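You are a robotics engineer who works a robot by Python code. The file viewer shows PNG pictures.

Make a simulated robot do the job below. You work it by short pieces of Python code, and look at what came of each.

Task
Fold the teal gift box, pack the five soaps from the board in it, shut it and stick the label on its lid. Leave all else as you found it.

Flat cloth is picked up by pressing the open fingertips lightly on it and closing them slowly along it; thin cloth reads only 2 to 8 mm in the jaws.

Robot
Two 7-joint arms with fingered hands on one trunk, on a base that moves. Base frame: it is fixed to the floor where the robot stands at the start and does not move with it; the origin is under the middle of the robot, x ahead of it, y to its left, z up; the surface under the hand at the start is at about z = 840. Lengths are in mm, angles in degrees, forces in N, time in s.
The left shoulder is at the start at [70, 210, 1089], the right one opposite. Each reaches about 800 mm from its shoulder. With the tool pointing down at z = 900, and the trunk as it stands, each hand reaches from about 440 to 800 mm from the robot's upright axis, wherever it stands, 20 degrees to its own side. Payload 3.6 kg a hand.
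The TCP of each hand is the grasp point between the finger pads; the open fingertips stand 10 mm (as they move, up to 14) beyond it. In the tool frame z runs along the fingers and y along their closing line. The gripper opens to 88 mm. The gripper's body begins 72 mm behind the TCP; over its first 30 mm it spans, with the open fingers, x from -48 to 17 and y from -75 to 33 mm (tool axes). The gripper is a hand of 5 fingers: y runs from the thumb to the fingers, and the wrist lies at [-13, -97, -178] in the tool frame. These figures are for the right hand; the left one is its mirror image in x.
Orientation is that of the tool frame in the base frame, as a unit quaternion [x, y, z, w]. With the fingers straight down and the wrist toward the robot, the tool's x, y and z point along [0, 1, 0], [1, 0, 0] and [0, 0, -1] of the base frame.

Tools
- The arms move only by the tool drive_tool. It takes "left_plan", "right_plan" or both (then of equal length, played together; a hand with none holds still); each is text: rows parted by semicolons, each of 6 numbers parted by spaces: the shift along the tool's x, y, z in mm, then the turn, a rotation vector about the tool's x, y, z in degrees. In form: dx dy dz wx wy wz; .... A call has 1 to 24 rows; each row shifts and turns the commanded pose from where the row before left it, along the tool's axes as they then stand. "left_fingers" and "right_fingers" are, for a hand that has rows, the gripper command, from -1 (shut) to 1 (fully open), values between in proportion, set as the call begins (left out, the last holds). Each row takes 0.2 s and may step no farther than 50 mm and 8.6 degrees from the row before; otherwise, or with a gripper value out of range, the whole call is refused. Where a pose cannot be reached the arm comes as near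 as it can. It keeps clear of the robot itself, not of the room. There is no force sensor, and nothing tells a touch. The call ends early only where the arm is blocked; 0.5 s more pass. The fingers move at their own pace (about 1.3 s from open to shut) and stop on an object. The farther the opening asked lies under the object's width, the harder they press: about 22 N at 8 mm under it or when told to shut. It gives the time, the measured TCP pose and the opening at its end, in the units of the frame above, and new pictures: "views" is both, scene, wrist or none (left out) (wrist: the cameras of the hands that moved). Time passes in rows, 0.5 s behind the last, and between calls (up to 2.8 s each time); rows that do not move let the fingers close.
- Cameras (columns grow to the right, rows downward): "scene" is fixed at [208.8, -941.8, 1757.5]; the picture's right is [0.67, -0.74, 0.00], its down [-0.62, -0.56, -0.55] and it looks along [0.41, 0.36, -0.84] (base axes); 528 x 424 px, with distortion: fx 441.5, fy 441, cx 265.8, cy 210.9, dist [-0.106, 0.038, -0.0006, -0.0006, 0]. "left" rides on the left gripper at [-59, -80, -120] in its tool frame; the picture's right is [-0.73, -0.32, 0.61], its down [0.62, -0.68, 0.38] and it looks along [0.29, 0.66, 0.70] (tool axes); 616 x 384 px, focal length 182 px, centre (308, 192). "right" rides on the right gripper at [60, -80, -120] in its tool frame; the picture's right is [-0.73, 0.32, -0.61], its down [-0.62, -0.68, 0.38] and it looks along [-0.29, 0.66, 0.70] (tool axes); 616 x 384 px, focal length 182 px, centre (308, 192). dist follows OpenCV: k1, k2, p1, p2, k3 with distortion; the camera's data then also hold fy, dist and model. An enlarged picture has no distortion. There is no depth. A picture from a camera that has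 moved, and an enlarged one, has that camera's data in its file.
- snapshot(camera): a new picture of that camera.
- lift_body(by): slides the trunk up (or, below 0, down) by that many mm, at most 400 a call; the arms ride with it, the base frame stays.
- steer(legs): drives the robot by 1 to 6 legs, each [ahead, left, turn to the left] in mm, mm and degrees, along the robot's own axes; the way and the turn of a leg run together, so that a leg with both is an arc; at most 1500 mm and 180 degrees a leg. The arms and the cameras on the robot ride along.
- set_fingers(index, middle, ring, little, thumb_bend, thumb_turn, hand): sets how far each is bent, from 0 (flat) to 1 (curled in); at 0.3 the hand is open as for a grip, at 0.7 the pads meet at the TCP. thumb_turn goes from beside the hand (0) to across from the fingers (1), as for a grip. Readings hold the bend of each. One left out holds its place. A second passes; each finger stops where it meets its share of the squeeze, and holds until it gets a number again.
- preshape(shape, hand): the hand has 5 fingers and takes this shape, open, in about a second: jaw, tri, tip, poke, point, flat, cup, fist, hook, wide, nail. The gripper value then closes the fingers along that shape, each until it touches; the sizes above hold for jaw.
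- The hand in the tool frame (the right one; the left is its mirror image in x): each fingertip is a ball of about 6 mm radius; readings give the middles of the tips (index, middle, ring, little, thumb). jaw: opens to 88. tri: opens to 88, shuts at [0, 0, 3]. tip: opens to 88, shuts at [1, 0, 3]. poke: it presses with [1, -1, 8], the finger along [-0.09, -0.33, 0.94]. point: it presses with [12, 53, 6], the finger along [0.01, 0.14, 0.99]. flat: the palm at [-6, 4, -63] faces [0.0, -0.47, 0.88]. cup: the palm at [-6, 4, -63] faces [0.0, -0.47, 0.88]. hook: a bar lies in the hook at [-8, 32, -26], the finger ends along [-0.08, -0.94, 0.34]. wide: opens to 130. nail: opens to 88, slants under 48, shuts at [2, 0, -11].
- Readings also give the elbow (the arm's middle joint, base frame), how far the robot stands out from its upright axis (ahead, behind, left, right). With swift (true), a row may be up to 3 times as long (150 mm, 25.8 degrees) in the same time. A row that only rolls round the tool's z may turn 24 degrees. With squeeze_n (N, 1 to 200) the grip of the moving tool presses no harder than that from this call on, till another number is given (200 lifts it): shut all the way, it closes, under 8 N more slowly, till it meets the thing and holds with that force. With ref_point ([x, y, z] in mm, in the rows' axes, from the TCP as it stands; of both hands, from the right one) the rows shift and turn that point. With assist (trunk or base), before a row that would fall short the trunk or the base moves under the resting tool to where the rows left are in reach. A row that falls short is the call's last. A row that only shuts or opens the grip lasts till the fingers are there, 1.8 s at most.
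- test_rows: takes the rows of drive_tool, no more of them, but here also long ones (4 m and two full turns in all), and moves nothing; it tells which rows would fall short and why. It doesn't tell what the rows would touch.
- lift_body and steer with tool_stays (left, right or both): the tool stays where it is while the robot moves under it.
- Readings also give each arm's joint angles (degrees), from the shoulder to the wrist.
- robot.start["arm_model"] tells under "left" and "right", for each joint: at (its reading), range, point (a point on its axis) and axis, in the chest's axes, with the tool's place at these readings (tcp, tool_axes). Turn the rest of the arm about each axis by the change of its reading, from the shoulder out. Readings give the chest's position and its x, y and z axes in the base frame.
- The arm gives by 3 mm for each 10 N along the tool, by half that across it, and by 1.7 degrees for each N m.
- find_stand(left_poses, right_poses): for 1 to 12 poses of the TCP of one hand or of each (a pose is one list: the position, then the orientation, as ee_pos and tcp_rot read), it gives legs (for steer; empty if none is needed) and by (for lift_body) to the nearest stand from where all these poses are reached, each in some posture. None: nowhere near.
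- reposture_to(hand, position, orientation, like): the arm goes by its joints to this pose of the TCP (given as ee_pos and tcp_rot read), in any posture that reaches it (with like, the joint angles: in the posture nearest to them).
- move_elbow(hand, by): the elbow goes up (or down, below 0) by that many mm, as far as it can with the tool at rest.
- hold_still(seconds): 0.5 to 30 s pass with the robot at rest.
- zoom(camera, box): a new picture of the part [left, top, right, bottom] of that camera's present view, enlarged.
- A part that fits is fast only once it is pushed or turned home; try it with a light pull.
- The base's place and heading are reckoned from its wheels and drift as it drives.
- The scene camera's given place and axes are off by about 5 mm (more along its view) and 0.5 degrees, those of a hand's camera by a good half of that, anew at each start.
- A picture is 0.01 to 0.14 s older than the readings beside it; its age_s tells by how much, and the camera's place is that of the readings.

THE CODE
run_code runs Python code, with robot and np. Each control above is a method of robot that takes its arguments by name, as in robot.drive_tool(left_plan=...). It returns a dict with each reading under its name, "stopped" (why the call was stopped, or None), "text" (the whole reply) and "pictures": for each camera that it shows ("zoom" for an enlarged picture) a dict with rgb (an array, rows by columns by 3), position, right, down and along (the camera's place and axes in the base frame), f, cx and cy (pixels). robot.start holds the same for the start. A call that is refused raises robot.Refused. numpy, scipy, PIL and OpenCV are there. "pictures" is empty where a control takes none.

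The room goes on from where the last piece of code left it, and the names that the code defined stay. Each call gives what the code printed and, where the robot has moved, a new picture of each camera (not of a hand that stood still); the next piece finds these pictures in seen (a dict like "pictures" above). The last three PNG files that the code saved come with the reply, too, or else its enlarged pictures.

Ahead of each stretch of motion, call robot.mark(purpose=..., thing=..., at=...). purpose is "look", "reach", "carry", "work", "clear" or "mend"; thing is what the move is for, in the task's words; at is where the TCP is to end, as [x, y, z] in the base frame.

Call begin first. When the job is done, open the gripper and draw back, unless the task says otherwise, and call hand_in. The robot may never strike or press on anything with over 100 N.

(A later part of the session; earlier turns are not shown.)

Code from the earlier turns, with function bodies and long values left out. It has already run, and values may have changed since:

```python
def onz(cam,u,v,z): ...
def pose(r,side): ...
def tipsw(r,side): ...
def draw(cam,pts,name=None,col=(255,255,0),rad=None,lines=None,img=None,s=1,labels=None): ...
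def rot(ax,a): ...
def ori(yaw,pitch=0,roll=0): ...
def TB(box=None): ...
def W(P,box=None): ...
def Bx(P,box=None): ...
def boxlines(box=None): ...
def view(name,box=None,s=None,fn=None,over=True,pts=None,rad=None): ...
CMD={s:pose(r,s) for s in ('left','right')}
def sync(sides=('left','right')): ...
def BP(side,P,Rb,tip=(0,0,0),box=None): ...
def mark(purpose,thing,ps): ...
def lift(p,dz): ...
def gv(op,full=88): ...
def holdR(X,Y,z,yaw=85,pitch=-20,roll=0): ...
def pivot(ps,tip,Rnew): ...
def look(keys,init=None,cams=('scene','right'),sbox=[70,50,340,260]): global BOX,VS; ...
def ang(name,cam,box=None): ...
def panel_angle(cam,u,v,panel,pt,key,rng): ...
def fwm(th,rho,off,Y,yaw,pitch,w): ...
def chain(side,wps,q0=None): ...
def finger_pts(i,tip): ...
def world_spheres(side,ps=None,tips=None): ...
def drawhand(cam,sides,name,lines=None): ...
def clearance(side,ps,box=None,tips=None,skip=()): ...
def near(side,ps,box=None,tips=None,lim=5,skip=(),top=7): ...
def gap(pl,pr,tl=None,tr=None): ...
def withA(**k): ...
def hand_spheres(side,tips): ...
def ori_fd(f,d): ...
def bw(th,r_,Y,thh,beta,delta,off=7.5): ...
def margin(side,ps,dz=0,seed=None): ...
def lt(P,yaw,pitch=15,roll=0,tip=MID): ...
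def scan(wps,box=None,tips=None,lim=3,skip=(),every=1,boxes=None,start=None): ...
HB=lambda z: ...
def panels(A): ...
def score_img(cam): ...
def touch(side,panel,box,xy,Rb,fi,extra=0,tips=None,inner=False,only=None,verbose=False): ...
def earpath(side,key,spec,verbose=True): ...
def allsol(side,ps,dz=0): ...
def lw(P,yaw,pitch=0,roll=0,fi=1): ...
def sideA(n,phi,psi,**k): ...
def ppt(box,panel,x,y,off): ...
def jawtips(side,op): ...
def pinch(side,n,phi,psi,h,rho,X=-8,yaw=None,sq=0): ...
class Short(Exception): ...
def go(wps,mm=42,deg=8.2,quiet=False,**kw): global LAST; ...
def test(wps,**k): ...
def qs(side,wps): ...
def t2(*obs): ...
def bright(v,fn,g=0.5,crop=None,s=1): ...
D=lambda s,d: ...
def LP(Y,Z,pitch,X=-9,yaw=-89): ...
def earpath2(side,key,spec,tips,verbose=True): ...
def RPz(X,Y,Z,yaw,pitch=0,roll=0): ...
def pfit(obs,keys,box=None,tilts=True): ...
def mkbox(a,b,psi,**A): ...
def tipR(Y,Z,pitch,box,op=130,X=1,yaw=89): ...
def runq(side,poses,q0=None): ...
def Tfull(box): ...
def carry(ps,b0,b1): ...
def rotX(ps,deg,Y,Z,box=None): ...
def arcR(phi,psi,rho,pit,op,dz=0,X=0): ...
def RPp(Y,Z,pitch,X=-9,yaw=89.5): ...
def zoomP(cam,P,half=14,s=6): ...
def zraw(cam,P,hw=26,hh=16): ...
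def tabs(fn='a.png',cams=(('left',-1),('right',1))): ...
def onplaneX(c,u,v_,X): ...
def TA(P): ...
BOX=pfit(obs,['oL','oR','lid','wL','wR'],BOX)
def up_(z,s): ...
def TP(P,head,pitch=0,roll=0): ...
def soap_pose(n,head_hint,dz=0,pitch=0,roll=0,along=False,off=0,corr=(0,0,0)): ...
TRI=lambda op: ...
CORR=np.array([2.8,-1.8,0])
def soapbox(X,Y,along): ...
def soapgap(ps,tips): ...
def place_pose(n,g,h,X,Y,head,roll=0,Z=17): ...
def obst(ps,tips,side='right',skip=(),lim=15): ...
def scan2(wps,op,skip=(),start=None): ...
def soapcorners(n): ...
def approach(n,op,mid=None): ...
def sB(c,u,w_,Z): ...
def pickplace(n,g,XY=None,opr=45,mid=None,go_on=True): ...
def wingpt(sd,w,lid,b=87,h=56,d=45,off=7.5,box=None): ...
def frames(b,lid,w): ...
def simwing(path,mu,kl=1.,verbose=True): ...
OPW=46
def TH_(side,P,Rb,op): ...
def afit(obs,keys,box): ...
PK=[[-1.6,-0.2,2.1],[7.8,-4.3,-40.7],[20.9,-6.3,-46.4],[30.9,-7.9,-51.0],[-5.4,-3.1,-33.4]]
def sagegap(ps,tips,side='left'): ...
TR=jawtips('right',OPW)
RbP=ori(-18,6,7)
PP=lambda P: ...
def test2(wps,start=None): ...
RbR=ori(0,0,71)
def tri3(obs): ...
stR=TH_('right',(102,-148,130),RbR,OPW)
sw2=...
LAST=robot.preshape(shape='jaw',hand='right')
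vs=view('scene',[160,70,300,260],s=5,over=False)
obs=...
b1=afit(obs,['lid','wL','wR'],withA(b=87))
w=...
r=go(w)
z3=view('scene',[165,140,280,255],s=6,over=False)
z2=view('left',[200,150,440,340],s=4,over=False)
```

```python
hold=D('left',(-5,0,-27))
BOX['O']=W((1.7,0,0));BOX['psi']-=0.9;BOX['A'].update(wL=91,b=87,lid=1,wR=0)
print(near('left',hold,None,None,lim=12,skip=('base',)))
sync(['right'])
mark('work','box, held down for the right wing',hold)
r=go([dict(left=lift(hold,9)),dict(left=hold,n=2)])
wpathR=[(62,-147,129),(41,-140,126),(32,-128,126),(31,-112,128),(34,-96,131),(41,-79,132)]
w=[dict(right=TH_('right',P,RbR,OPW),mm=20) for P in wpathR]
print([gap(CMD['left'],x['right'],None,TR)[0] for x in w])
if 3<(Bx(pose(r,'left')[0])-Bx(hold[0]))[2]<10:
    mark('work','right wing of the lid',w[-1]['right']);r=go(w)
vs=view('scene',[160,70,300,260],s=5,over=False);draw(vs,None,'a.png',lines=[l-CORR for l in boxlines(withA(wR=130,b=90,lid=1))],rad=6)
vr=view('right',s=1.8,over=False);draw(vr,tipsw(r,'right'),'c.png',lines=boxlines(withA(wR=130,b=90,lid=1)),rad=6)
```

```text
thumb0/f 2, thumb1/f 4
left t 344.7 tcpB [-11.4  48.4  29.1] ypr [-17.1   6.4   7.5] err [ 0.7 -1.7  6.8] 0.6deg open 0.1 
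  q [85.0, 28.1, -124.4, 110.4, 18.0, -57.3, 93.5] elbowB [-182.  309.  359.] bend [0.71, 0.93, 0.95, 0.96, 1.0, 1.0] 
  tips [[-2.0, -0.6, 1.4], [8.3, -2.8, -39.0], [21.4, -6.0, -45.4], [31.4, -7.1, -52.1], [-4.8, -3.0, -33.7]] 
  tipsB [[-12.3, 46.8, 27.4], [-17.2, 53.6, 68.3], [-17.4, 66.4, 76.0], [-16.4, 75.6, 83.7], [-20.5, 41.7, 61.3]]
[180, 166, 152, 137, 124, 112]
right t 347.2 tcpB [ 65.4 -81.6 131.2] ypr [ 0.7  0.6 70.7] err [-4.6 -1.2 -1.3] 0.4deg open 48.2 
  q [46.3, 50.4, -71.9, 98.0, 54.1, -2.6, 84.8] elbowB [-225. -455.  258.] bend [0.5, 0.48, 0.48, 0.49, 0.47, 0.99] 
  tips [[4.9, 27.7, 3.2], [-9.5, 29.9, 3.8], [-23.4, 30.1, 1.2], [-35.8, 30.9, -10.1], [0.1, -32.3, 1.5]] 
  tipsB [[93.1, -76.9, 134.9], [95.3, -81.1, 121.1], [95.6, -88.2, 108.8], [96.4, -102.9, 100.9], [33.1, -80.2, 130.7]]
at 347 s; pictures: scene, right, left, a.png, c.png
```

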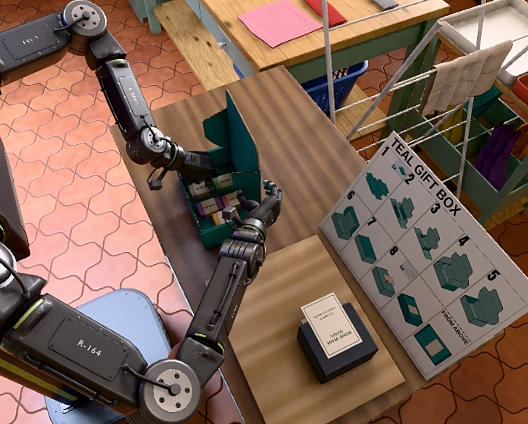

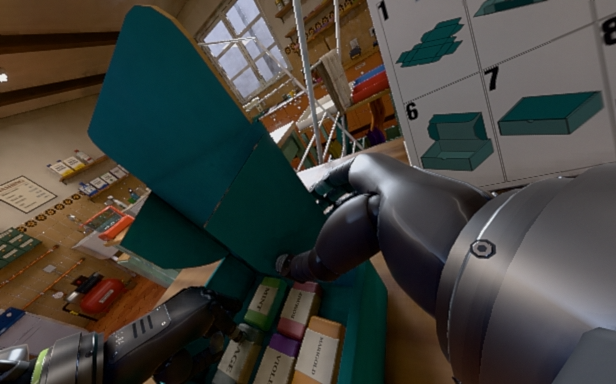

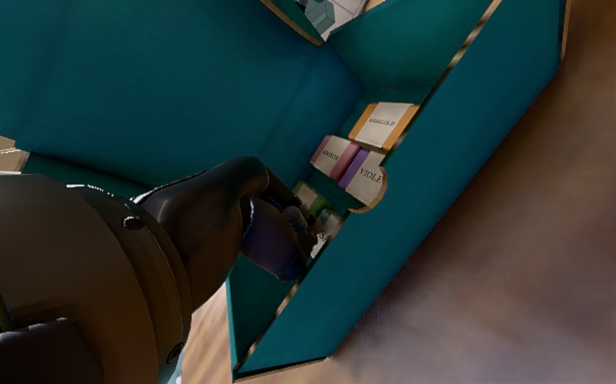

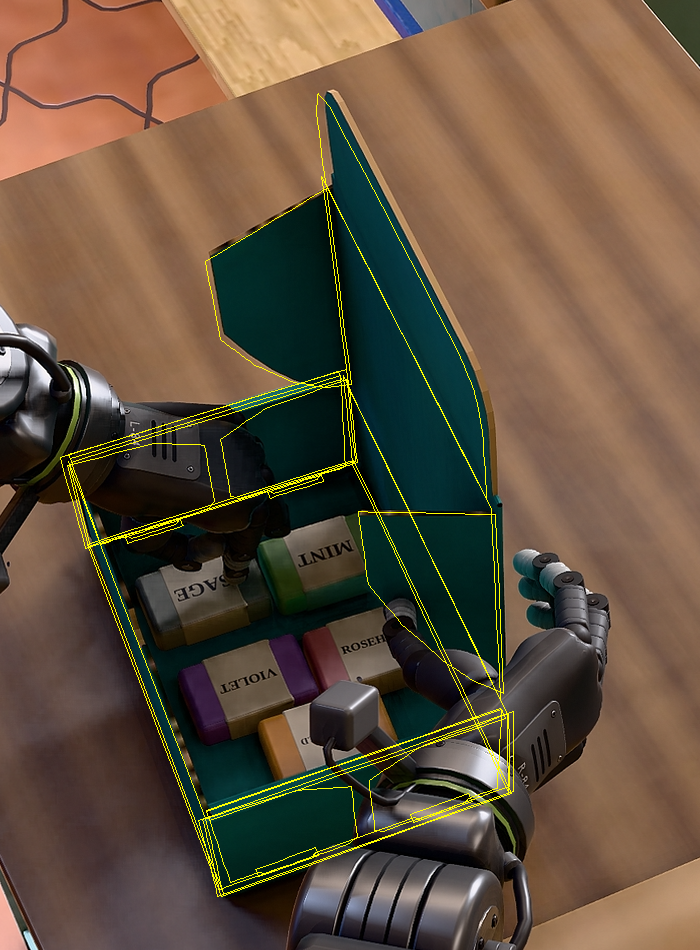

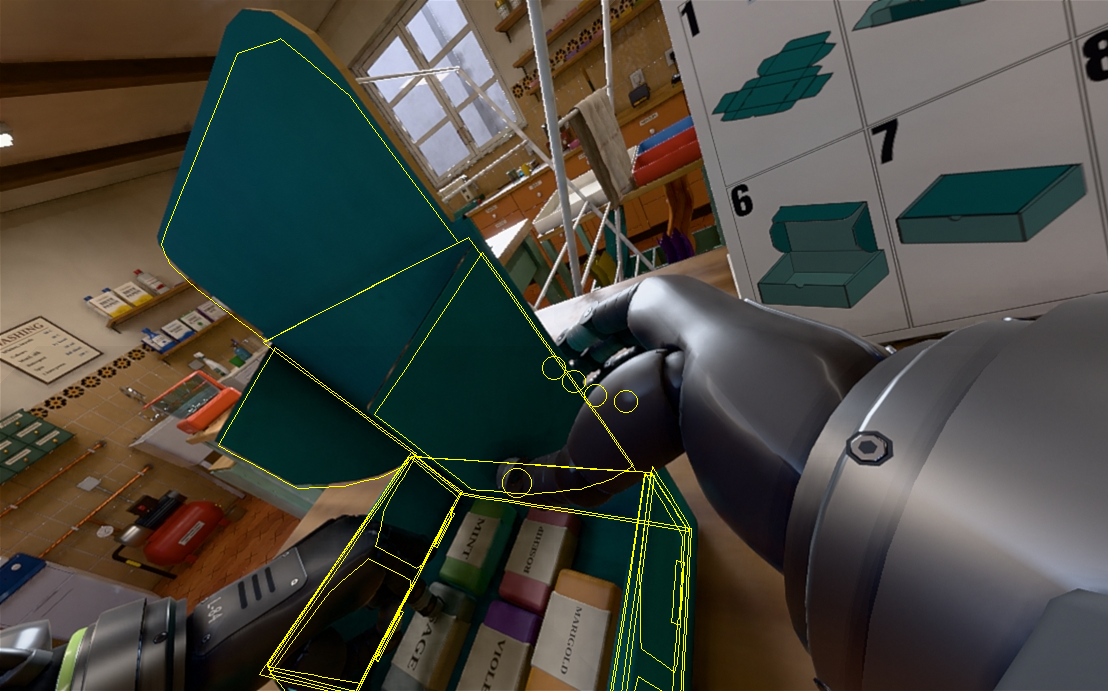

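```python
pin=BP('right',(73,-65,133.5),RbR)
mark('work','right wing of the lid',pin)
r=go([dict(right=pin,n=1),dict(right=pin,n=7)],right_fingers=gv(11))
vs=view('scene',[160,70,300,260],s=5,fn='a.png',over=False)
vr=view('right',[150,60,420,300],s=4,over=False);bright(vr,'b.png',0.7)
```

```text
right t 349.7 tcpB [ 69.6 -64.8 132.3] ypr [ 0.8  0.8 70.9] err [-3.4  0.2 -1.2] 0.3deg open 10.0 
  q [44.3, 47.2, -68.4, 97.0, 52.5, -5.3, 84.5] elbowB [-223. -445.  242.] bend [0.7, 0.69, 0.68, 0.7, 0.64, 1.0] 
  tips [[3.9, 6.4, 2.0], [-9.0, 7.9, 2.5], [-22.9, 8.9, -0.9], [-36.2, 7.3, -10.9], [0.2, -9.6, 1.1]] 
  tipsB [[76.0, -61.6, 135.4], [77.6, -65.3, 123.0], [78.6, -73.1, 111.0], [77.1, -86.9, 101.7], [60.0, -63.7, 132.1]]
at 350 s; pictures: scene, right, a.png, b.png
```

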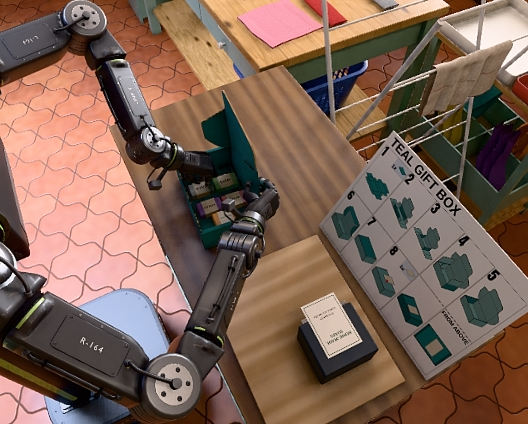

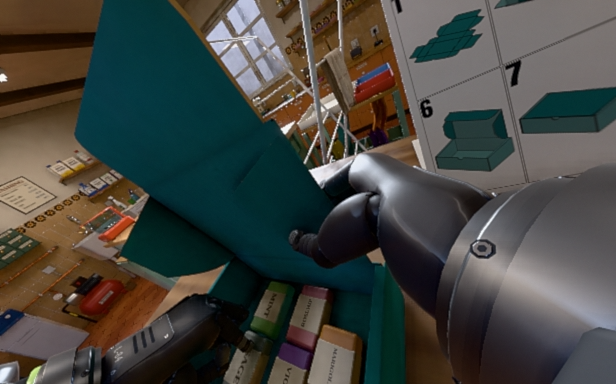

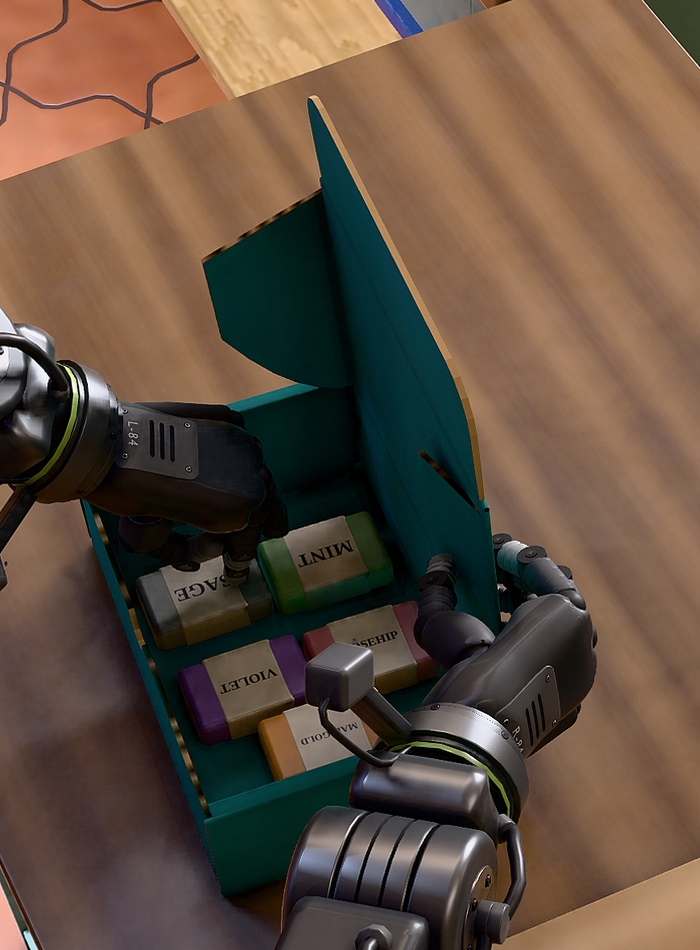

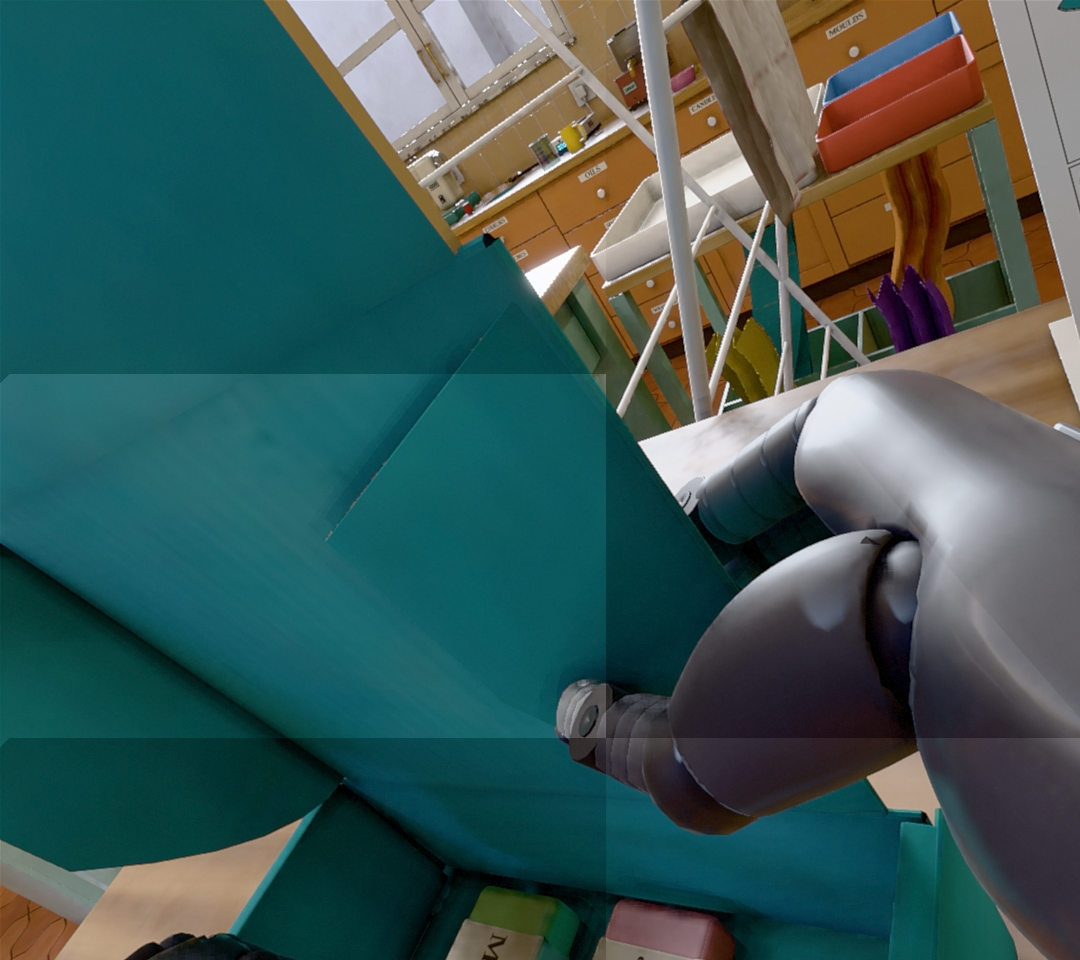

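```python
BOX['A'].update(wR=91)
bk=withA(lid=-6,b=87,t=40);res=[]
via=[BP('left',(-35,60,125),RbP,tip=PK[0]),BP('left',(-10,190,150),ori(-35,10,-20),tip=PK[0])]
for yaw in (-120,-105,-90,-75,-60,-45,-30,-15,0):
  for pit in (0,15,30,45,60):
    for rol in (-75,-60,-45,-30,-15,0):
        Rb=ori(yaw,pit,rol)
        for Y in (10,):
            p=BP('left',(83,Y,42),Rb,tip=PK[0])
            c=clearance('left',p,bk,PK);cl=min(v for k,v in c.items() if not(k[0] in('indextip','index2') and k[1]=='b'));c2=min(c[('indextip','b')],c[('index2','b')])
            if cl<2: continue
            Q,e=runq('left',via+[(p[0]+TB()[:3,:3]@np.array([15,130,40]),p[1]),p])
            res.append((float(round(e,1)),yaw,pit,rol,round(cl),round(c2),Q[-1].astype(int).tolist(),Bx(p[0]+p[1]@np.array([13,-97,-178])).round().tolist()))
for x in sorted(res)[:30]: print(x)
print(LAST['text'][-900:])
```

```text
(42.8, -60, 0, -60, 3, -1, [69, 10, -104, 28, 164, -72, -46], [176.0, 175.0, 119.0])
(48.4, -90, 15, -45, 6, -1, [71, 2, -112, 16, 164, -81, -70], [199.0, 150.0, 137.0])
(50.7, -105, 30, -30, 5, -1, [70, 4, -106, 19, 164, -81, -89], [192.0, 161.0, 128.0])
(57.5, -75, 15, -60, 3, -1, [66, 8, -99, 22, 164, -73, -52], [178.0, 181.0, 104.0])
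(58.6, -75, 0, -60, 12, -1, [71, 2, -113, 18, 164, -81, -53], [216.0, 146.0, 119.0])
(60.7, -90, 30, -60, 4, -1, [65, 5, -96, 16, 164, -81, -58], [183.0, 184.0, 83.0])
(63.5, -105, 30, -45, 10, -1, [70, 5, -106, 21, 164, -81, -75], [211.0, 156.0, 108.0])
(64.4, -60, 0, -75, 7, -1, [64, 5, -98, 15, 164, -81, -40], [189.0, 183.0, 75.0])
(64.6, -90, 15, -60, 13, -1, [70, 4, -109, 20, 164, -81, -58], [219.0, 150.0, 104.0])
(65.7, -90, 0, -45, 10, -1, [76, -2, -125, 19, 164, -81, -70], [221.0, 107.0, 159.0])
(67.4, -105, 45, -45, 4, -1, [63, 7, -92, 19, 164, -81, -75], [184.0, 186.0, 73.0])
(68.3, -75, 15, -75, 7, -1, [64, 6, -96, 16, 164, -81, -43], [189.0, 184.0, 66.0])
(74.7, -105, 15, -45, 9, -1, [75, 2, -119, 23, 164, -81, -76], [231.0, 115.0, 137.0])
(77.4, -105, 30, -60, 15, -1, [69, 6, -104, 23, 164, -81, -61], [225.0, 152.0, 83.0])
(80.0, -120, 45, -30, 5, -1, [68, 9, -100, 26, 164, -81, -91], [217.0, 159.0, 86.0])
(80.3, -75, 0, -75, 7, -1, [68, 6, -106, 22, 164, -81, -43], [230.0, 150.0, 75.0])
(85.3, -90, 15, -75, 7, -1, [68, 7, -104, 23, 164, -81, -45], [231.0, 150.0, 66.0])
(86.2, -120, 45, -45, 11, -1, [67, 8, -100, 26, 164, -81, -77], [226.0, 154.0, 73.0])
(86.5, -120, 30, -45, 9, -1, [74, 5, -114, 27, 164, -81, -80], [245.0, 117.0, 108.0])
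(87.2, -105, 0, -45, 3, -2, [80, -4, -133, 24, 164, -81, -78], [241.0, 68.0, 159.0])
(87.8, -90, 0, -60, 15, -1, [75, 2, -121, 24, 164, -81, -60], [246.0, 107.0, 119.0])
(92.0, -105, 15, -60, 14, -1, [74, 4, -117, 26, 164, -81, -64], [251.0, 110.0, 104.0])
(97.2, -120, 30, -60, 14, -1, [73, 6, -113, 28, 164, -81, -66], [257.0, 110.0, 83.0])
(101.5, -90, 0, -75, 7, -1, [73, 5, -115, 28, 164, -81, -49], [261.0, 107.0, 75.0])
(101.8, -120, 15, -45, 2, -3, [80, 0, -128, 28, 164, -81, -84], [253.0, 74.0, 137.0])
(101.9, -105, 15, -75, 7, -1, [72, 6, -113, 28, 164, -81, -51], [262.0, 107.0, 66.0])
(116.5, -105, 0, -60, 8, -1, [80, -1, -130, 29, 164, -81, -69], [266.0, 61.0, 119.0])
(125.3, -120, 15, -60, 7, -1, [79, 1, -127, 31, 164, -81, -72], [271.0, 63.0, 104.0])
(141.5, -105, 0, -75, 7, -1, [79, 2, -126, 32, 164, -81, -57], [280.0, 57.0, 75.0])
(144.9, -120, 15, -75, 7, -1, [78, 3, -124, 33, 164, -81, -59], [281.0, 58.0, 66.0])
2.4, 0.5, 3.4], [8.3, -2.8, -39.0], [21.4, -6.0, -45.4], [31.4, -7.1, -52.1], [-4.8, -3.0, -33.7]]
left_joint angles: [85.0, 28.2, -124.3, 110.6, 18.0, -57.3, 93.5]
left_elbow: [573.4, -86.8, 1197.7]
right_ee_pos: [629.8, -534.8, 972.1]
right_tcp_rot: [0.69, 0.433, 0.493, -0.306]
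right_opening: 10.0
right_shape: jaw
right_bend: [0.7, 0.69, 0.68, 0.7, 0.64, 1.0]
right_fingertips: [[3.9, 6.4, 2.0], [-9.0, 7.9, 2.5], [-22.9, 8.9, -0.9], [-36.2, 7.3, -10.9], [0.2, -9.6, 1.1]]
right_joint angles: [44.3, 47.2, -68.4, 97.0, 52.5, -5.3, 84.5]
right_elbow: [200.1, -748.3, 1082.0]
right joints allow a turn about the tool's z of: [130.0, -90.0]
trunk travel left (down, up): [-775.0, 165.0]
robot x, y, heading: [127.0, -278.3, -20.6]
stands out: [603.0, 267.0, 406.0, 492.0]
chest position: [126.2, -275.7, 1238.5]
chest axes: [[0.9358, -0.3524, 0.0], [0.3524, 0.9358, 0.0002], [-0.0001, -0.0001, 1.0]]
at 350 s; pictures: none, as the robot has not moved
```

```python
res=[]
for Y,Z in [(50,45),(70,45),(90,45),(70,62),(50,62)]:
  rr=[]
  for yaw in (-105,-90,-75,-60,-45,-30,-15,0,15):
    for pit in (-30,-15,0,15,30,45):
      for rol in (-90,-75,-60,-45,-30,-15,0):
        Rb=ori(yaw,pit,rol);p=BP('left',(83+Z*0.03,Y,Z),Rb,tip=PK[0]);wr=Bx(p[0]+p[1]@np.array([13,-97,-178]))
        dist=np.linalg.norm(wr-[-442,172,399])
        if dist>625: continue
        c=clearance('left',p,bk,PK);cl=min(v for k,v in c.items() if not(k[0] in('indextip','index2') and k[1]=='b'))
        if cl<1: continue
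        Q,e=runq('left',via+[(p[0]+TB()[:3,:3]@np.array([10,70,30]),p[1]),p])
        rr.append((float(round(e,1)),yaw,pit,rol,round(cl),round(dist),Q[-1].astype(int).tolist()))
  print(Y,Z)
  for x in sorted(rr)[:6]: print('  ',x)
```

```text
50 45
70 45
90 45
   (0.3, -45, 30, -60, 2, 579, [53, 24, -74, 37, 164, -57, -53])
   (0.3, 0, -30, -45, 2, 581, [74, 19, -110, 35, 155, -57, -14])
   (0.5, -60, 45, -45, 2, 584, [51, 22, -69, 32, 164, -62, -73])
   (1.5, 0, -15, -75, 3, 586, [54, 22, -78, 30, 164, -61, -32])
   (1.5, 15, -30, -75, 3, 586, [55, 22, -79, 30, 164, -60, -27])
   (3.2, -15, 0, -75, 4, 588, [57, 8, -75, 2, 164, -76, -40])
70 62
50 62
at 350 s; pictures: none, as the robot has not moved
```

```python
def flap(th,t,s,Y,off=0,b=87):
    bx=withA(b=b,lid=th-(b-90),t=t);return ppt(bx,'t',287.5+s,Y,off),bx
def Rt(ang,rho,yaw=0): return rot('z',yaw)@rot('y',-ang)@ori(0,0,rho)
relR=[dict(right=TH_('right',(42,-81,134),RbR,OPW),n=2),dict(right=TH_('right',(37,-100,133),RbR,OPW)),dict(right=TH_('right',(36,-140,140),RbR,OPW)),dict(right=BP('right',(74,-150,205),Rt(0,60)))]
for rho in (35,45,55):
    seq=[(-1,0,0),(1,14,16),(0,30,30),(-2,50,45),(-4,72,60),(-6,95,74)]
    ps=[BP('right',flap(th,t,47,-55)[0],Rt(a,rho),tip=(0,0,2)) for th,t,a in seq]
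    print(rho);print(*runq('right',[w['right'] for w in relR]+[BP('right',(80,-110,285),Rt(0,rho))]+ps))
    for p,(th,t,a) in zip(ps,seq): print('  ',near('right',p,flap(th,t,47,0)[1],TRI(3),lim=8,top=8),gap(CMD['left'],p,PK,TRI(3)),obst(p,TRI(3),lim=30))
```

```text
35
[[  50.   51.  -76.   97.   56.   -1.   85.]
 [  53.   54.  -81.   97.   58.    3.   86.]
 [  65.   60.  -97.   98.   56.   11.   93.]
 [  93.   62. -115.  106.   57.   -1.   99.]
 [ 120.   48. -124.  109.   74.  -31.   91.]
 [ 114.   40. -121.  107.   63.  -32.  105.]
 [ 107.   45. -116.  119.   26.  -43.  125.]
 [  97.   47. -113.  125.    0.  -52.  131.]
 [  88.   47. -113.  126.  -25.  -61.  135.]
 [  80.   45. -115.  121.  -48.  -68.  138.]
 [  73.   41. -118.  111.  -67.  -76.  142.]] 0.19994257157710796
   ring2/t -7, indextip/t -1, middletip/t -0, ring1/t -0, thumbtip/t -0, ringtip/t 2, little1/t 4, little2/t 4 (177, 'wrist', 'thumb1') {}
   ring2/t -7, indextip/t -1, middletip/t -0, ring1/t -0, thumbtip/t -0, ringtip/t 2, little1/t 4, little2/t 4 (159, 'wrist', 'thumb1') {}
   ring2/t -7, indextip/t -0, middletip/t -0, ring1/t -0, thumbtip/t 0, ringtip/t 2, little1/t 4, little2/t 4 (135, 'wrist', 'camera') {}
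   ring2/t -7, middletip/t -1, indextip/t -0, thumbtip/t -0, ring1/t 0, ringtip/t 1, little1/t 4, little2/t 5 (102, 'wrist', 'camera') {}
   ring2/t -7, middletip/t -1, indextip/t -0, thumbtip/t -0, ringtip/t 0, ring1/t 0, little1/t 4, little2/t 5 (79, 'wrist', 'camera') {}
   ring2/t -7, middletip/t -2, ringtip/t -1, thumbtip/t -0, indextip/t -0, ring1/t 1, little1/t 4, little2/t 5 (49, 'camera', 'camera') {}
45
[[  50.   51.  -76.   97.   56.   -1.   85.]
 [  53.   54.  -81.   97.   58.    3.   86.]
 [  65.   60.  -97.   98.   56.   11.   93.]
 [  93.   62. -115.  106.   57.   -1.   99.]
 [ 116.   52. -123.  110.   71.  -22.   95.]
 [ 108.   45. -117.  108.   55.  -26.  111.]
 [  94.   51. -105.  119.   19.  -35.  126.]
 [  83.   53.  -99.  123.   -8.  -41.  132.]
 [  71.   53.  -96.  122.  -35.  -45.  138.]
 [  62.   51.  -94.  117.  -62.  -49.  145.]
 [  57.   47.  -96.  107.  -84.  -56.  153.]] 0.19994257157710796
   ring2/t -7, indextip/t -1, middletip/t -0, ring1/t -0, thumbtip/t -0, little1/t 1, ringtip/t 1, little2/t 2 (178, 'wrist', 'thumb1') {}
   ring2/t -7, indextip/t -1, middletip/t -0, ring1/t -0, thumbtip/t -0, little1/t 1, ringtip/t 1, little2/t 2 (160, 'wrist', 'thumb1') {}
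   ring2/t -7, indextip/t -0, middletip/t -0, ring1/t -0, thumbtip/t 0, ringtip/t 1, little1/t 1, little2/t 2 (150, 'wrist', 'thumb1') {}
   ring2/t -7, middletip/t -1, indextip/t -0, ring1/t -0, thumbtip/t -0, ringtip/t 1, little1/t 1, little2/t 2 (122, 'wrist', 'camera') {}
   ring2/t -7, middletip/t -1, ring1/t -0, indextip/t -0, thumbtip/t -0, ringtip/t 0, little1/t 1, little2/t 1 (99, 'camera', 'camera') {}
   ring2/t -7, middletip/t -2, ring1/t -1, ringtip/t -1, thumbtip/t -0, indextip/t 0, little1/t 1, little2/t 1 (72, 'camera', 'camera') {}
55
[[  50.   51.  -76.   97.   56.   -1.   85.]
 [  53.   54.  -81.   97.   58.    3.   86.]
 [  65.   60.  -97.   98.   56.   11.   93.]
 [  93.   62. -115.  106.   57.   -1.   99.]
 [ 110.   56. -119.  109.   67.  -14.   99.]
 [  97.   50. -107.  108.   48.  -21.  115.]
 [  78.   54.  -91.  117.   13.  -27.  126.]
 [  63.   55.  -80.  119.  -13.  -28.  131.]
 [  45.   52.  -67.  117.  -44.  -25.  139.]
 [  29.   45.  -53.  111.  -89.  -20.  162.]
 [  58.   47.  -96.  101.  -97.  -53.  172.]] 0.28850452791041936
   ring2/t -7, indextip/t -1, middletip/t -0, ring1/t -0, thumbtip/t -0, little1/t 0, little2/t 0, ringtip/t 1 (179, 'wrist', 'thumb1') {}
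   ring2/t -7, indextip/t -1, middletip/t -0, ring1/t -0, thumbtip/t -0, little1/t 0, little2/t 0, ringtip/t 1 (161, 'wrist', 'thumb1') {}
   ring2/t -7, indextip/t -0, middletip/t -0, ring1/t -0, thumbtip/t 0, little1/t 0, little2/t 0, ringtip/t 1 (151, 'wrist', 'thumb1') {}
   ring2/t -7, middletip/t -1, ring1/t -1, indextip/t -0, little1/t -0, thumbtip/t -0, little2/t 0, ringtip/t 1 (140, 'wrist', 'camera') {}
   ring2/t -7, middletip/t -1, ring1/t -1, little1/t -1, little2/t -0, thumbtip/t -0, indextip/t 0, ringtip/t 1 (115, 'camera', 'camera') {}
   ring2/t -7, middletip/t -2, ring1/t -2, little1/t -1, little2/t -1, thumbtip/t -0, indextip/t 0, little2/wR 1 (95, 'camera', 'camera') {}
at 350 s; pictures: none, as the robot has not moved
```

```python
for rho,Y,s in [(42,-74,50),(42,-80,50),(42,-84,48),(30,-78,51)]:
    p=BP('right',flap(-1,0,s,Y)[0],Rt(0,rho),tip=(0,0,2));print(rho,Y,s,near('right',p,flap(-1,0,47,0)[1],TRI(3),lim=10,top=8))
    p=BP('right',flap(-6,95,s,Y)[0],Rt(76,rho),tip=(0,0,2));print('     ',near('right',p,flap(-6,95,47,0)[1],TRI(3),lim=10,top=8))
# stage 2 search
def s2(th,t,s,Y,pit,rho,op,yaw=0):
    P,bx=flap(th,t,s,Y,7.5);return BP('right',P,Rt(pit,rho,yaw),tip=TRI(op)[4]),bx
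seq2=[(-2,43,47,0,40),(15,48,46,4,35),(35,52,44,10,28),(55,58,42,16,22),(58,80,40,18,20),(60,105,38,20,18),(66,105,37,20,16),(72,101,37,20,15)]
for Y in (-20,10):
    ps=[s2(th,t,s,Y,pit,rho,56) for th,t,s,pit,rho in seq2]
    print(Y);print(*runq('right',[w['right'] for w in relR]+[BP('right',(80,-110,285),Rt(0,42))]+[p for p,b in ps]))
    for p,b in ps: print('  ',Bx(p[0]).round(),near('right',p,b,TRI(56),lim=10,top=8))
```

```text
42 -74 50 indextip/t -1, middletip/t -0, thumbtip/t -0, ring1/t 6, ring2/t 7
      middletip/t -2, thumbtip/t -0, indextip/t -0, ring1/t 6, ring2/t 6, ring2/wR 9, ringtip/wR 9
42 -80 50 indextip/t -1, middletip/t -0, thumbtip/t -0
      middletip/t -2, thumbtip/t -0, indextip/t -0, thumb1/wR 6, thumbtip/wR 6
42 -84 48 indextip/t -1, middletip/t -0, thumbtip/t -0
      middletip/t -2, thumbtip/t -0, indextip/t -0, thumb1/wR 2, thumbtip/wR 2
30 -78 51 indextip/t -1, middletip/t -0, thumbtip/t -0
      middletip/t -2, indextip/t -0, thumbtip/t -0
-20
[[  50.   51.  -76.   97.   56.   -1.   85.]
 [  53.   54.  -81.   97.   58.    3.   86.]
 [  65.   60.  -97.   98.   56.   11.   93.]
 [  93.   62. -115.  106.   57.   -1.   99.]
 [ 117.   51. -123.  109.   72.  -25.   94.]
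 [ 109.   36. -117.  103.   58.  -30.  111.]
 [ 107.   39. -115.  117.   42.  -43.  123.]
 [ 103.   36. -117.  128.   27.  -61.  131.]
 [  95.   29. -122.  132.   14.  -77.  136.]
 [  93.   26. -124.  129.   11.  -79.  137.]
 [  91.   24. -125.  126.    9.  -80.  137.]
 [  94.   20. -130.  125.   10.  -81.  141.]
 [  97.   14. -136.  123.   12.  -81.  149.]] 0.26273702256662546
   [ 92. -21. 257.] thumbtip/t -1, thumb1/t 3
   [ 37. -21. 242.] thumbtip/t -1, thumb1/t 9
   [-15. -21. 207.] thumbtip/t -1
   [-49. -21. 156.] thumbtip/t -1, ring1/t 5, ring1/lid 6, ring2/t 6, ring2/lid 6
   [-44. -21. 136.] ring1/lid -5, ring2/lid -5, ring2/t -3, little1/lid -3, ring1/t -3, little2/lid -2, little1/t -2, little2/t -1
   [-32. -21. 122.] ring2/lid -7, ring2/t -7, ringtip/t -7, little2/t -7, littletip/t -7, little2/lid -6, littletip/lid -6, ring1/lid -5
   [-35. -21. 108.] ring2/lid -7, little2/lid -7, littletip/lid -7, little2/t -7, littletip/t -7, ring2/t -6, ringtip/t -6, ringtip/lid -6
   [-39. -21.  94.] ring1/lid -7, ring2/lid -7, little2/lid -7, littletip/lid -7, little2/t -6, littletip/t -6, ringtip/lid -6, middletip/lid -5
10
[[  50.   51.  -76.   97.   56.   -1.   85.]
 [  53.   54.  -81.   97.   58.    3.   86.]
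 [  65.   60.  -97.   98.   56.   11.   93.]
 [  93.   62. -115.  106.   57.   -1.   99.]
 [ 117.   51. -123.  109.   72.  -25.   94.]
 [ 108.   31. -116.  100.   56.  -32.  115.]
 [ 107.   33. -114.  114.   41.  -45.  126.]
 [ 103.   29. -116.  125.   29.  -62.  134.]
 [  97.   22. -121.  128.   17.  -78.  139.]
 [  94.   19. -124.  126.   14.  -80.  140.]
 [  93.   17. -125.  122.   13.  -81.  139.]
 [  96.   12. -130.  121.   15.  -81.  145.]
 [  97.    8. -135.  119.   16.  -81.  150.]] 0.20143937518458296
   [ 92.   9. 257.] thumbtip/t -1, thumb1/t 3
   [ 37.   9. 242.] thumbtip/t -1, thumb1/t 9
   [-15.   9. 207.] thumbtip/t -1
   [-49.   9. 156.] thumbtip/t -1, ring1/t 5, ring1/lid 6, ring2/t 6, ring2/lid 6
   [-44.   9. 136.] ring1/lid -5, ring2/lid -5, ring2/t -3, little1/lid -3, ring1/t -3, little2/lid -2, little1/t -2, little2/t -1
   [-32.   9. 122.] ring2/lid -7, ring2/t -7, ringtip/t -7, little2/t -7, littletip/t -7, little2/lid -6, littletip/lid -6, ring1/lid -5
   [-35.   9. 108.] ring2/lid -7, little2/lid -7, littletip/lid -7, little2/t -7, littletip/t -7, ring2/t -6, ringtip/t -6, ringtip/lid -6
   [-39.   9.  94.] ring1/lid -7, ring2/lid -7, little2/lid -7, littletip/lid -7, little2/t -6, littletip/t -6, ringtip/lid -6, middletip/lid -5
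at 350 s; pictures: none, as the robot has not moved
```

```python
def R2(pit,yaw,rho): return rot('y',-pit)@ori(yaw,0,rho)
def s2(th,t,s,Y,pit,yaw,rho,op):
    P,bx=flap(th,t,s,Y,7.5);return BP('right',P,R2(pit,yaw,rho),tip=jawtips('right',op)[4]),bx
pre=[w['right'] for w in relR]+[BP('right',(80,-110,285),Rt(0,42))]
OP2=62
for yaw in (22,32):
  seq2=[(-2,43,47,0,10,38),(15,48,46,4,15,30),(35,52,44,10,yaw,18),(55,58,42,16,yaw,8),(58,80,40,19,yaw,4),(60,105,38,20,yaw,2),(66,105,37,20,yaw,0),(72,101,37,19,yaw,0)]
  for Y in (-25,):
    ps=[s2(th,t,s,Y,pit,yw,rho,OP2) for th,t,s,pit,yw,rho in seq2]
    fin=(BP('right',(-72,Y,82),R2(-1,yaw,0),tip=jawtips('right',OP2)[4]),withA(b=88,lid=92,t=90))
    print(yaw,Y);Q,e=runq('right',pre+[p for p,b in ps]+[fin[0]]);print(Q[5:],e)
    for p,b in ps+[fin]: print('  ',Bx(p[0]).round(),near('right',p,b,jawtips('right',OP2),lim=10,top=6))
```

```text
22 -25
[[ 112.   34. -122.   97.   81.  -20.   84.]
 [ 114.   35. -123.  111.   58.  -29.  100.]
 [ 112.   32. -122.  123.   39.  -45.  106.]
 [ 104.   23. -125.  129.   24.  -68.  115.]
 [ 101.   19. -127.  127.   20.  -74.  116.]
 [  99.   17. -128.  123.   18.  -75.  115.]
 [  98.   15. -129.  122.   18.  -77.  116.]
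 [  96.   14. -130.  121.   17.  -77.  116.]
 [  99.   18. -127.  114.   40.  -55.  105.]] 0.2935834985667043
   [ 94. -19. 257.] thumbtip/t -1, thumb1/t 4
   [ 38. -16. 242.] thumbtip/t -1
   [-15. -12. 206.] thumbtip/t -1
   [-49. -11. 155.] thumbtip/t -1
   [-45. -11. 136.] thumbtip/t -1, indextip/lid 5, middletip/lid 8
   [-32. -11. 122.] thumbtip/t -1, indextip/lid 4, middletip/lid 7
   [-35. -11. 108.] thumbtip/t -1, indextip/lid -0, middletip/lid 3, ringtip/lid 9
   [-39. -11.  93.] indextip/lid -6, middletip/lid -4, thumbtip/t -1, ringtip/lid 2, thumbtip/f 2, index2/lid 8
   [-38. -11.  83.] middletip/lid -1, indextip/lid -0, ringtip/lid 2, thumbtip/lid 3, thumbtip/t 4, thumbtip/f 4
32 -25
[[ 112.   34. -122.   97.   81.  -20.   84.]
 [ 114.   35. -123.  111.   58.  -29.  100.]
 [ 114.   32. -125.  120.   44.  -35.   95.]
 [ 104.   25. -124.  128.   23.  -60.  105.]
 [ 101.   21. -126.  127.   18.  -67.  106.]
 [  99.   19. -128.  123.   16.  -68.  106.]
 [  97.   17. -129.  122.   15.  -71.  106.]
 [  95.   17. -129.  121.   14.  -70.  107.]
 [ 100.   19. -128.  114.   39.  -48.   97.]] 0.21535112022079783
   [ 94. -19. 257.] thumbtip/t -1, thumb1/t 4
   [ 38. -16. 242.] thumbtip/t -1
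   [-18.  -6. 206.] thumbtip/t -1
   [-52.  -6. 155.] thumbtip/t -1, indextip/lid 7
   [-48.  -5. 135.] thumbtip/t -1, indextip/lid 0, middletip/lid 5
   [-35.  -5. 121.] indextip/lid -1, thumbtip/t -1, middletip/lid 4
   [-38.  -5. 107.] indextip/lid -5, thumbtip/t -1, middletip/lid 0, ringtip/lid 7, index2/lid 9
   [-42.  -5.  92.] middletip/lid -6, indextip/lid -6, thumbtip/t -1, ringtip/lid 0, thumbtip/f 2, index2/lid 4
   [-41.  -5.  83.] middletip/lid -1, indextip/lid 0, ringtip/lid 2, thumbtip/lid 3, thumbtip/t 4, thumbtip/f 4
at 350 s; pictures: none, as the robot has not moved
```

```python
rp=[s2(55,58,42,-10,18,27,5,OP2),s2(60,105,38,-10,23,27,2,OP2),s2(72,101,37,-10,24,27,0,OP2)];TR2=jawtips('right',OP2)
via=[BP('left',(-35,60,125),RbP,tip=PK[0]),BP('left',(-10,185,160),ori(-50,15,-5),tip=PK[0])]
for Y,Z in [(10,62),(30,62)]:
  rr=[]
  for yaw in (-105,-90,-75,-60,-45):
    for pit in (0,15,30,45):
      for rol in (-30,-20,-10,0,10):
        Rb=ori(yaw,pit,rol);p=BP('left',(85,Y,Z),Rb,tip=PK[0]);wr=Bx(p[0]+p[1]@np.array([13,-97,-178]))
        dist=np.linalg.norm(wr-[-442,172,399])
        if dist>600: continue
        cl=min(min(v for k,v in clearance('left',p,b,PK).items() if not(k[0] in('indextip','index2'))) for _,b in rp[:1])
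        g_=min(gap(p,q,PK,TR2)[0] for q,_ in rp)
        if cl<3 or g_<10: continue
        Q,e=runq('left',via+[(p[0]+TB()[:3,:3]@np.array([10,110,50]),p[1]),p])
        rr.append((float(round(e,1)),yaw,pit,rol,round(cl),g_,round(dist),Q[-1].astype(int).tolist(),near('left',p,rp[0][1],PK,lim=3)))
  print(Y,Z)
  for x in sorted(rr,key=lambda x:(x[0]>1,x[6]))[:12]: print('  ',x)
```

```text
10 62
   (0.2, -45, 0, -20, 6, 20, 542, [83, 18, -114, 60, 138, -34, -30], 'indextip/b 0')
   (0.2, -75, 0, 0, 5, 25, 543, [83, 16, -111, 59, 130, -41, -58], 'indextip/b 0, index2/b 1, index2/lid 3')
   (0.2, -60, 0, -10, 6, 20, 546, [83, 16, -113, 58, 134, -39, -43], 'indextip/b 0')
   (0.2, -45, 0, -30, 8, 45, 564, [78, 16, -109, 48, 148, -46, -38], 'indextip/b 0')
   (0.2, -90, 0, 0, 4, 50, 568, [80, 11, -106, 46, 134, -56, -77], 'index2/b -2, indextip/b -2, index2/lid -2, indextip/lid -0')
   (0.2, -75, 0, -10, 10, 44, 572, [80, 10, -108, 43, 138, -56, -63], 'indextip/b 0, index2/b 3')
   (0.2, -60, 0, -20, 9, 43, 572, [79, 11, -109, 43, 143, -53, -50], 'indextip/b 0')
   (0.3, -75, 15, -20, 4, 68, 589, [72, 8, -99, 27, 151, -66, -75], 'indextip/b 0')
   (1.9, -90, 0, -10, 6, 65, 599, [77, -6, -128, 11, 164, -76, -87], 'index2/b -1, indextip/b -1, index2/lid 0, indextip/lid 1')
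   (3.1, -60, 0, -30, 12, 64, 599, [74, -2, -118, 11, 163, -73, -59], 'indextip/b 0')
   (4.9, -90, 15, -10, 6, 66, 600, [74, 0, -113, 14, 164, -76, -94], 'index2/b -1, indextip/b -1, index2/lid -0, indextip/lid -0')
30 62
   (0.2, -75, 0, 0, 5, 43, 541, [83, 18, -111, 60, 130, -42, -60], 'indextip/b 0, index2/b 1, index2/lid 3')
   (0.2, -45, 0, -20, 6, 36, 541, [83, 20, -114, 60, 139, -36, -33], 'indextip/b 0')
   (0.2, -60, 0, -10, 6, 36, 544, [83, 18, -113, 59, 134, -40, -45], 'indextip/b 0')
   (0.2, -45, 0, -30, 8, 60, 564, [78, 18, -109, 48, 148, -47, -40], 'indextip/b 0')
   (0.2, -90, 0, 0, 4, 54, 566, [80, 13, -106, 47, 134, -57, -79], 'index2/b -2, indextip/b -2, index2/lid -2, indextip/lid -0')
   (0.2, -75, 0, -10, 10, 60, 571, [80, 12, -108, 44, 138, -57, -65], 'indextip/b 0, index2/b 3')
   (0.2, -60, 0, -20, 9, 59, 571, [79, 14, -108, 43, 143, -54, -52], 'indextip/b 0')
   (1.9, -75, 15, -20, 4, 77, 589, [75, 9, -111, 27, 164, -67, -79], 'indextip/b 0')
   (3.3, -90, 0, -10, 6, 66, 597, [77, -5, -128, 11, 164, -78, -89], 'index2/b -1, indextip/b -1, index2/lid 0, indextip/lid 1')
   (4.7, -60, 0, -30, 12, 75, 598, [74, 0, -118, 11, 163, -74, -60], 'indextip/b 0')
   (6.7, -90, 15, -10, 6, 67, 599, [74, 2, -113, 14, 164, -78, -95], 'index2/b -1, indextip/b -1, index2/lid -0, indextip/lid -0')
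at 350 s; pictures: none, as the robot has not moved
```

```python
relR=[dict(right=TH_('right',(43,-81,134),RbR,OPW),n=2),dict(right=TH_('right',(37,-100,133),RbR,OPW)),dict(right=TH_('right',(37,-138,140),RbR,OPW)),dict(right=BP('right',(76,-150,215),Rt(0,57))),dict(right=BP('right',(82,-125,290),Rt(0,42)))]
scan(relR[2:],tips=dict(right=TR),lim=6,start=dict(left=CMD['left'],right=relR[1]['right']));print(near('right',relR[-1]['right'],None,TRI(88),lim=25))
mark('clear','right wing of the lid',relR[-1]['right'])
r=go(relR,right_fingers=gv(OPW))
vs=view('scene',[160,70,300,260],s=5,over=False);draw(vs,None,'a.png',lines=[l-CORR for l in boxlines()],rad=6)
vr=view('right',s=1.8,over=False);draw(vr,tipsw(r,'right'),'c.png',lines=boxlines(),rad=6)
vl=view('left',s=1.8,over=False);draw(vl,None,'b.png',lines=boxlines(),rad=6)
```

```text
right t 352.7 tcpB [  80.2 -124.9  286.5] ypr [ 0.1 -0.  42.2] err [-1.8  0.1 -3.5] 0.2deg open 46.1 
  q [114.1, 54.8, -118.9, 109.8, 74.5, -26.7, 88.0] elbowB [-200. -476.  469.] bend [0.49, 0.49, 0.49, 0.49, 0.49, 1.0] 
  tips [[5.4, 29.5, 3.0], [-8.9, 29.0, 3.2], [-23.0, 29.0, 0.0], [-36.6, 30.3, -10.9], [-0.3, -29.4, 3.0]] 
  tipsB [[109.7, -118.9, 287.9], [109.2, -129.3, 278.1], [109.2, -141.9, 271.1], [110.5, -159.3, 270.0], [50.8, -123.2, 284.1]]
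at 353 s; pictures: scene, right, a.png, c.png, b.png
```

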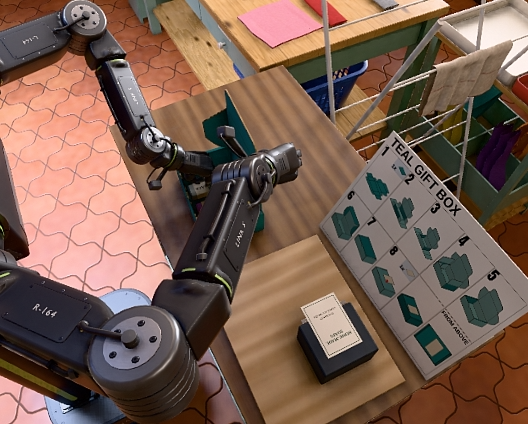

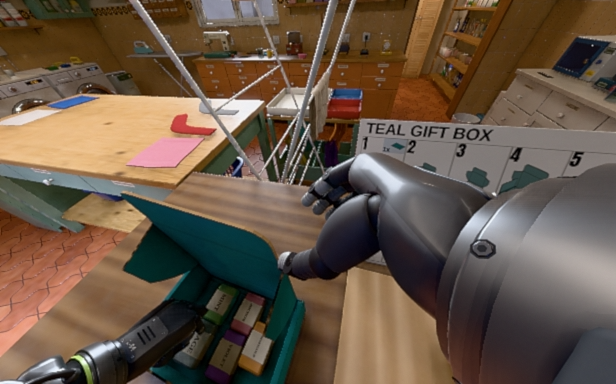

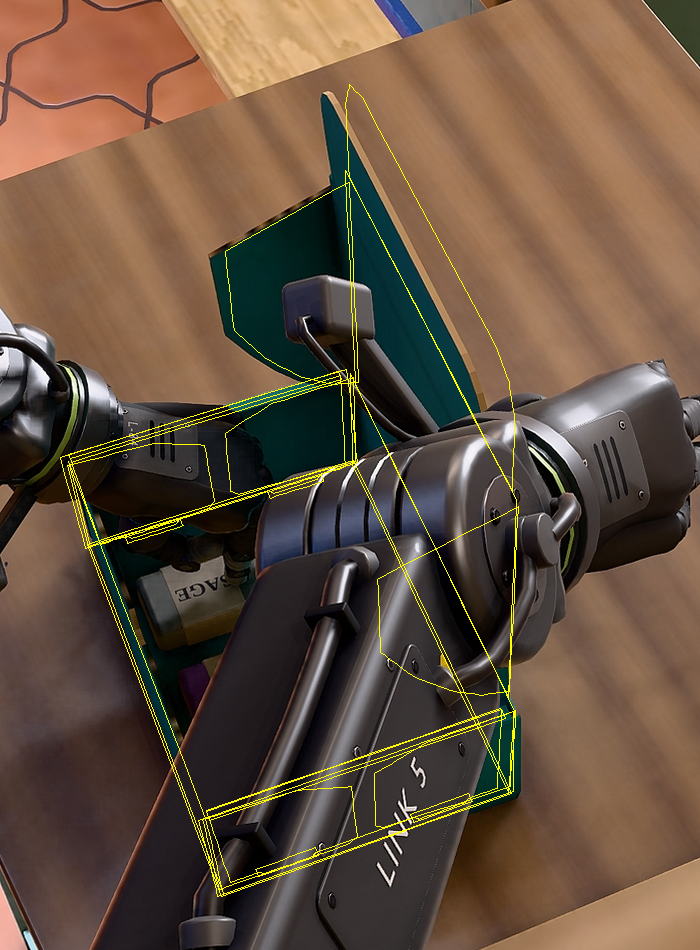

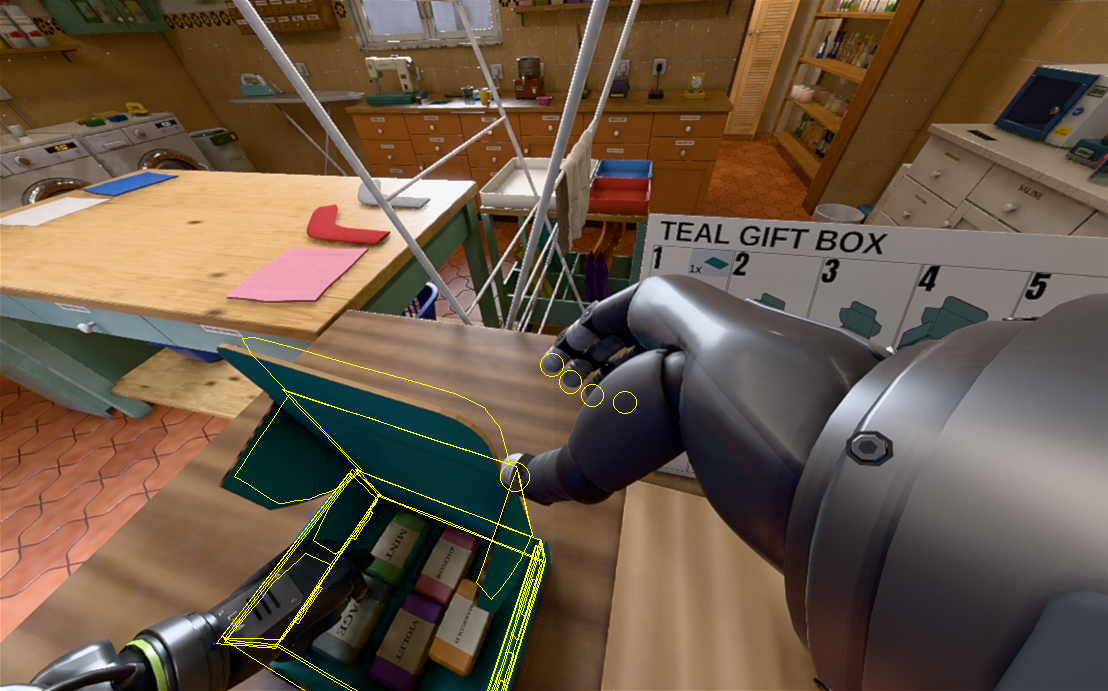

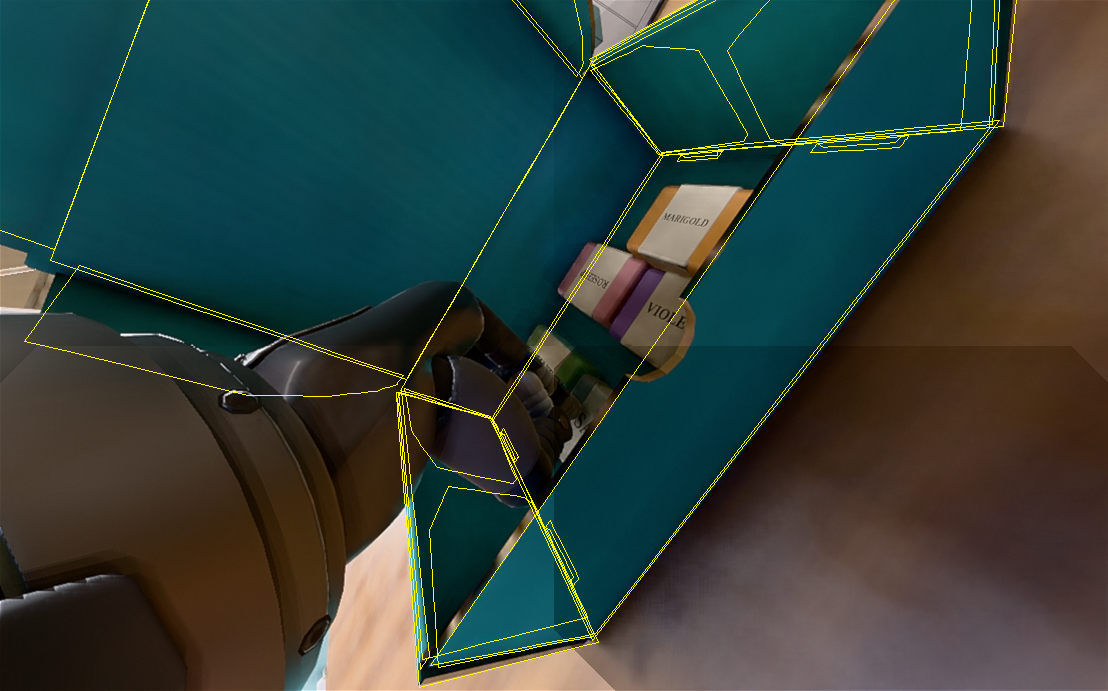

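```python
z1=view('right',[220,230,330,350],s=6,over=False);bright(z1,'a.png',0.6)
z2=view('right',[110,180,290,300],s=6,over=False);bright(z2,'b.png',0.7)
z3=view('left',[270,0,360,60],s=6,over=False);bright(z3,'c.png',0.6)
```

```text
at 353 s; pictures: a.png, b.png, c.png
```

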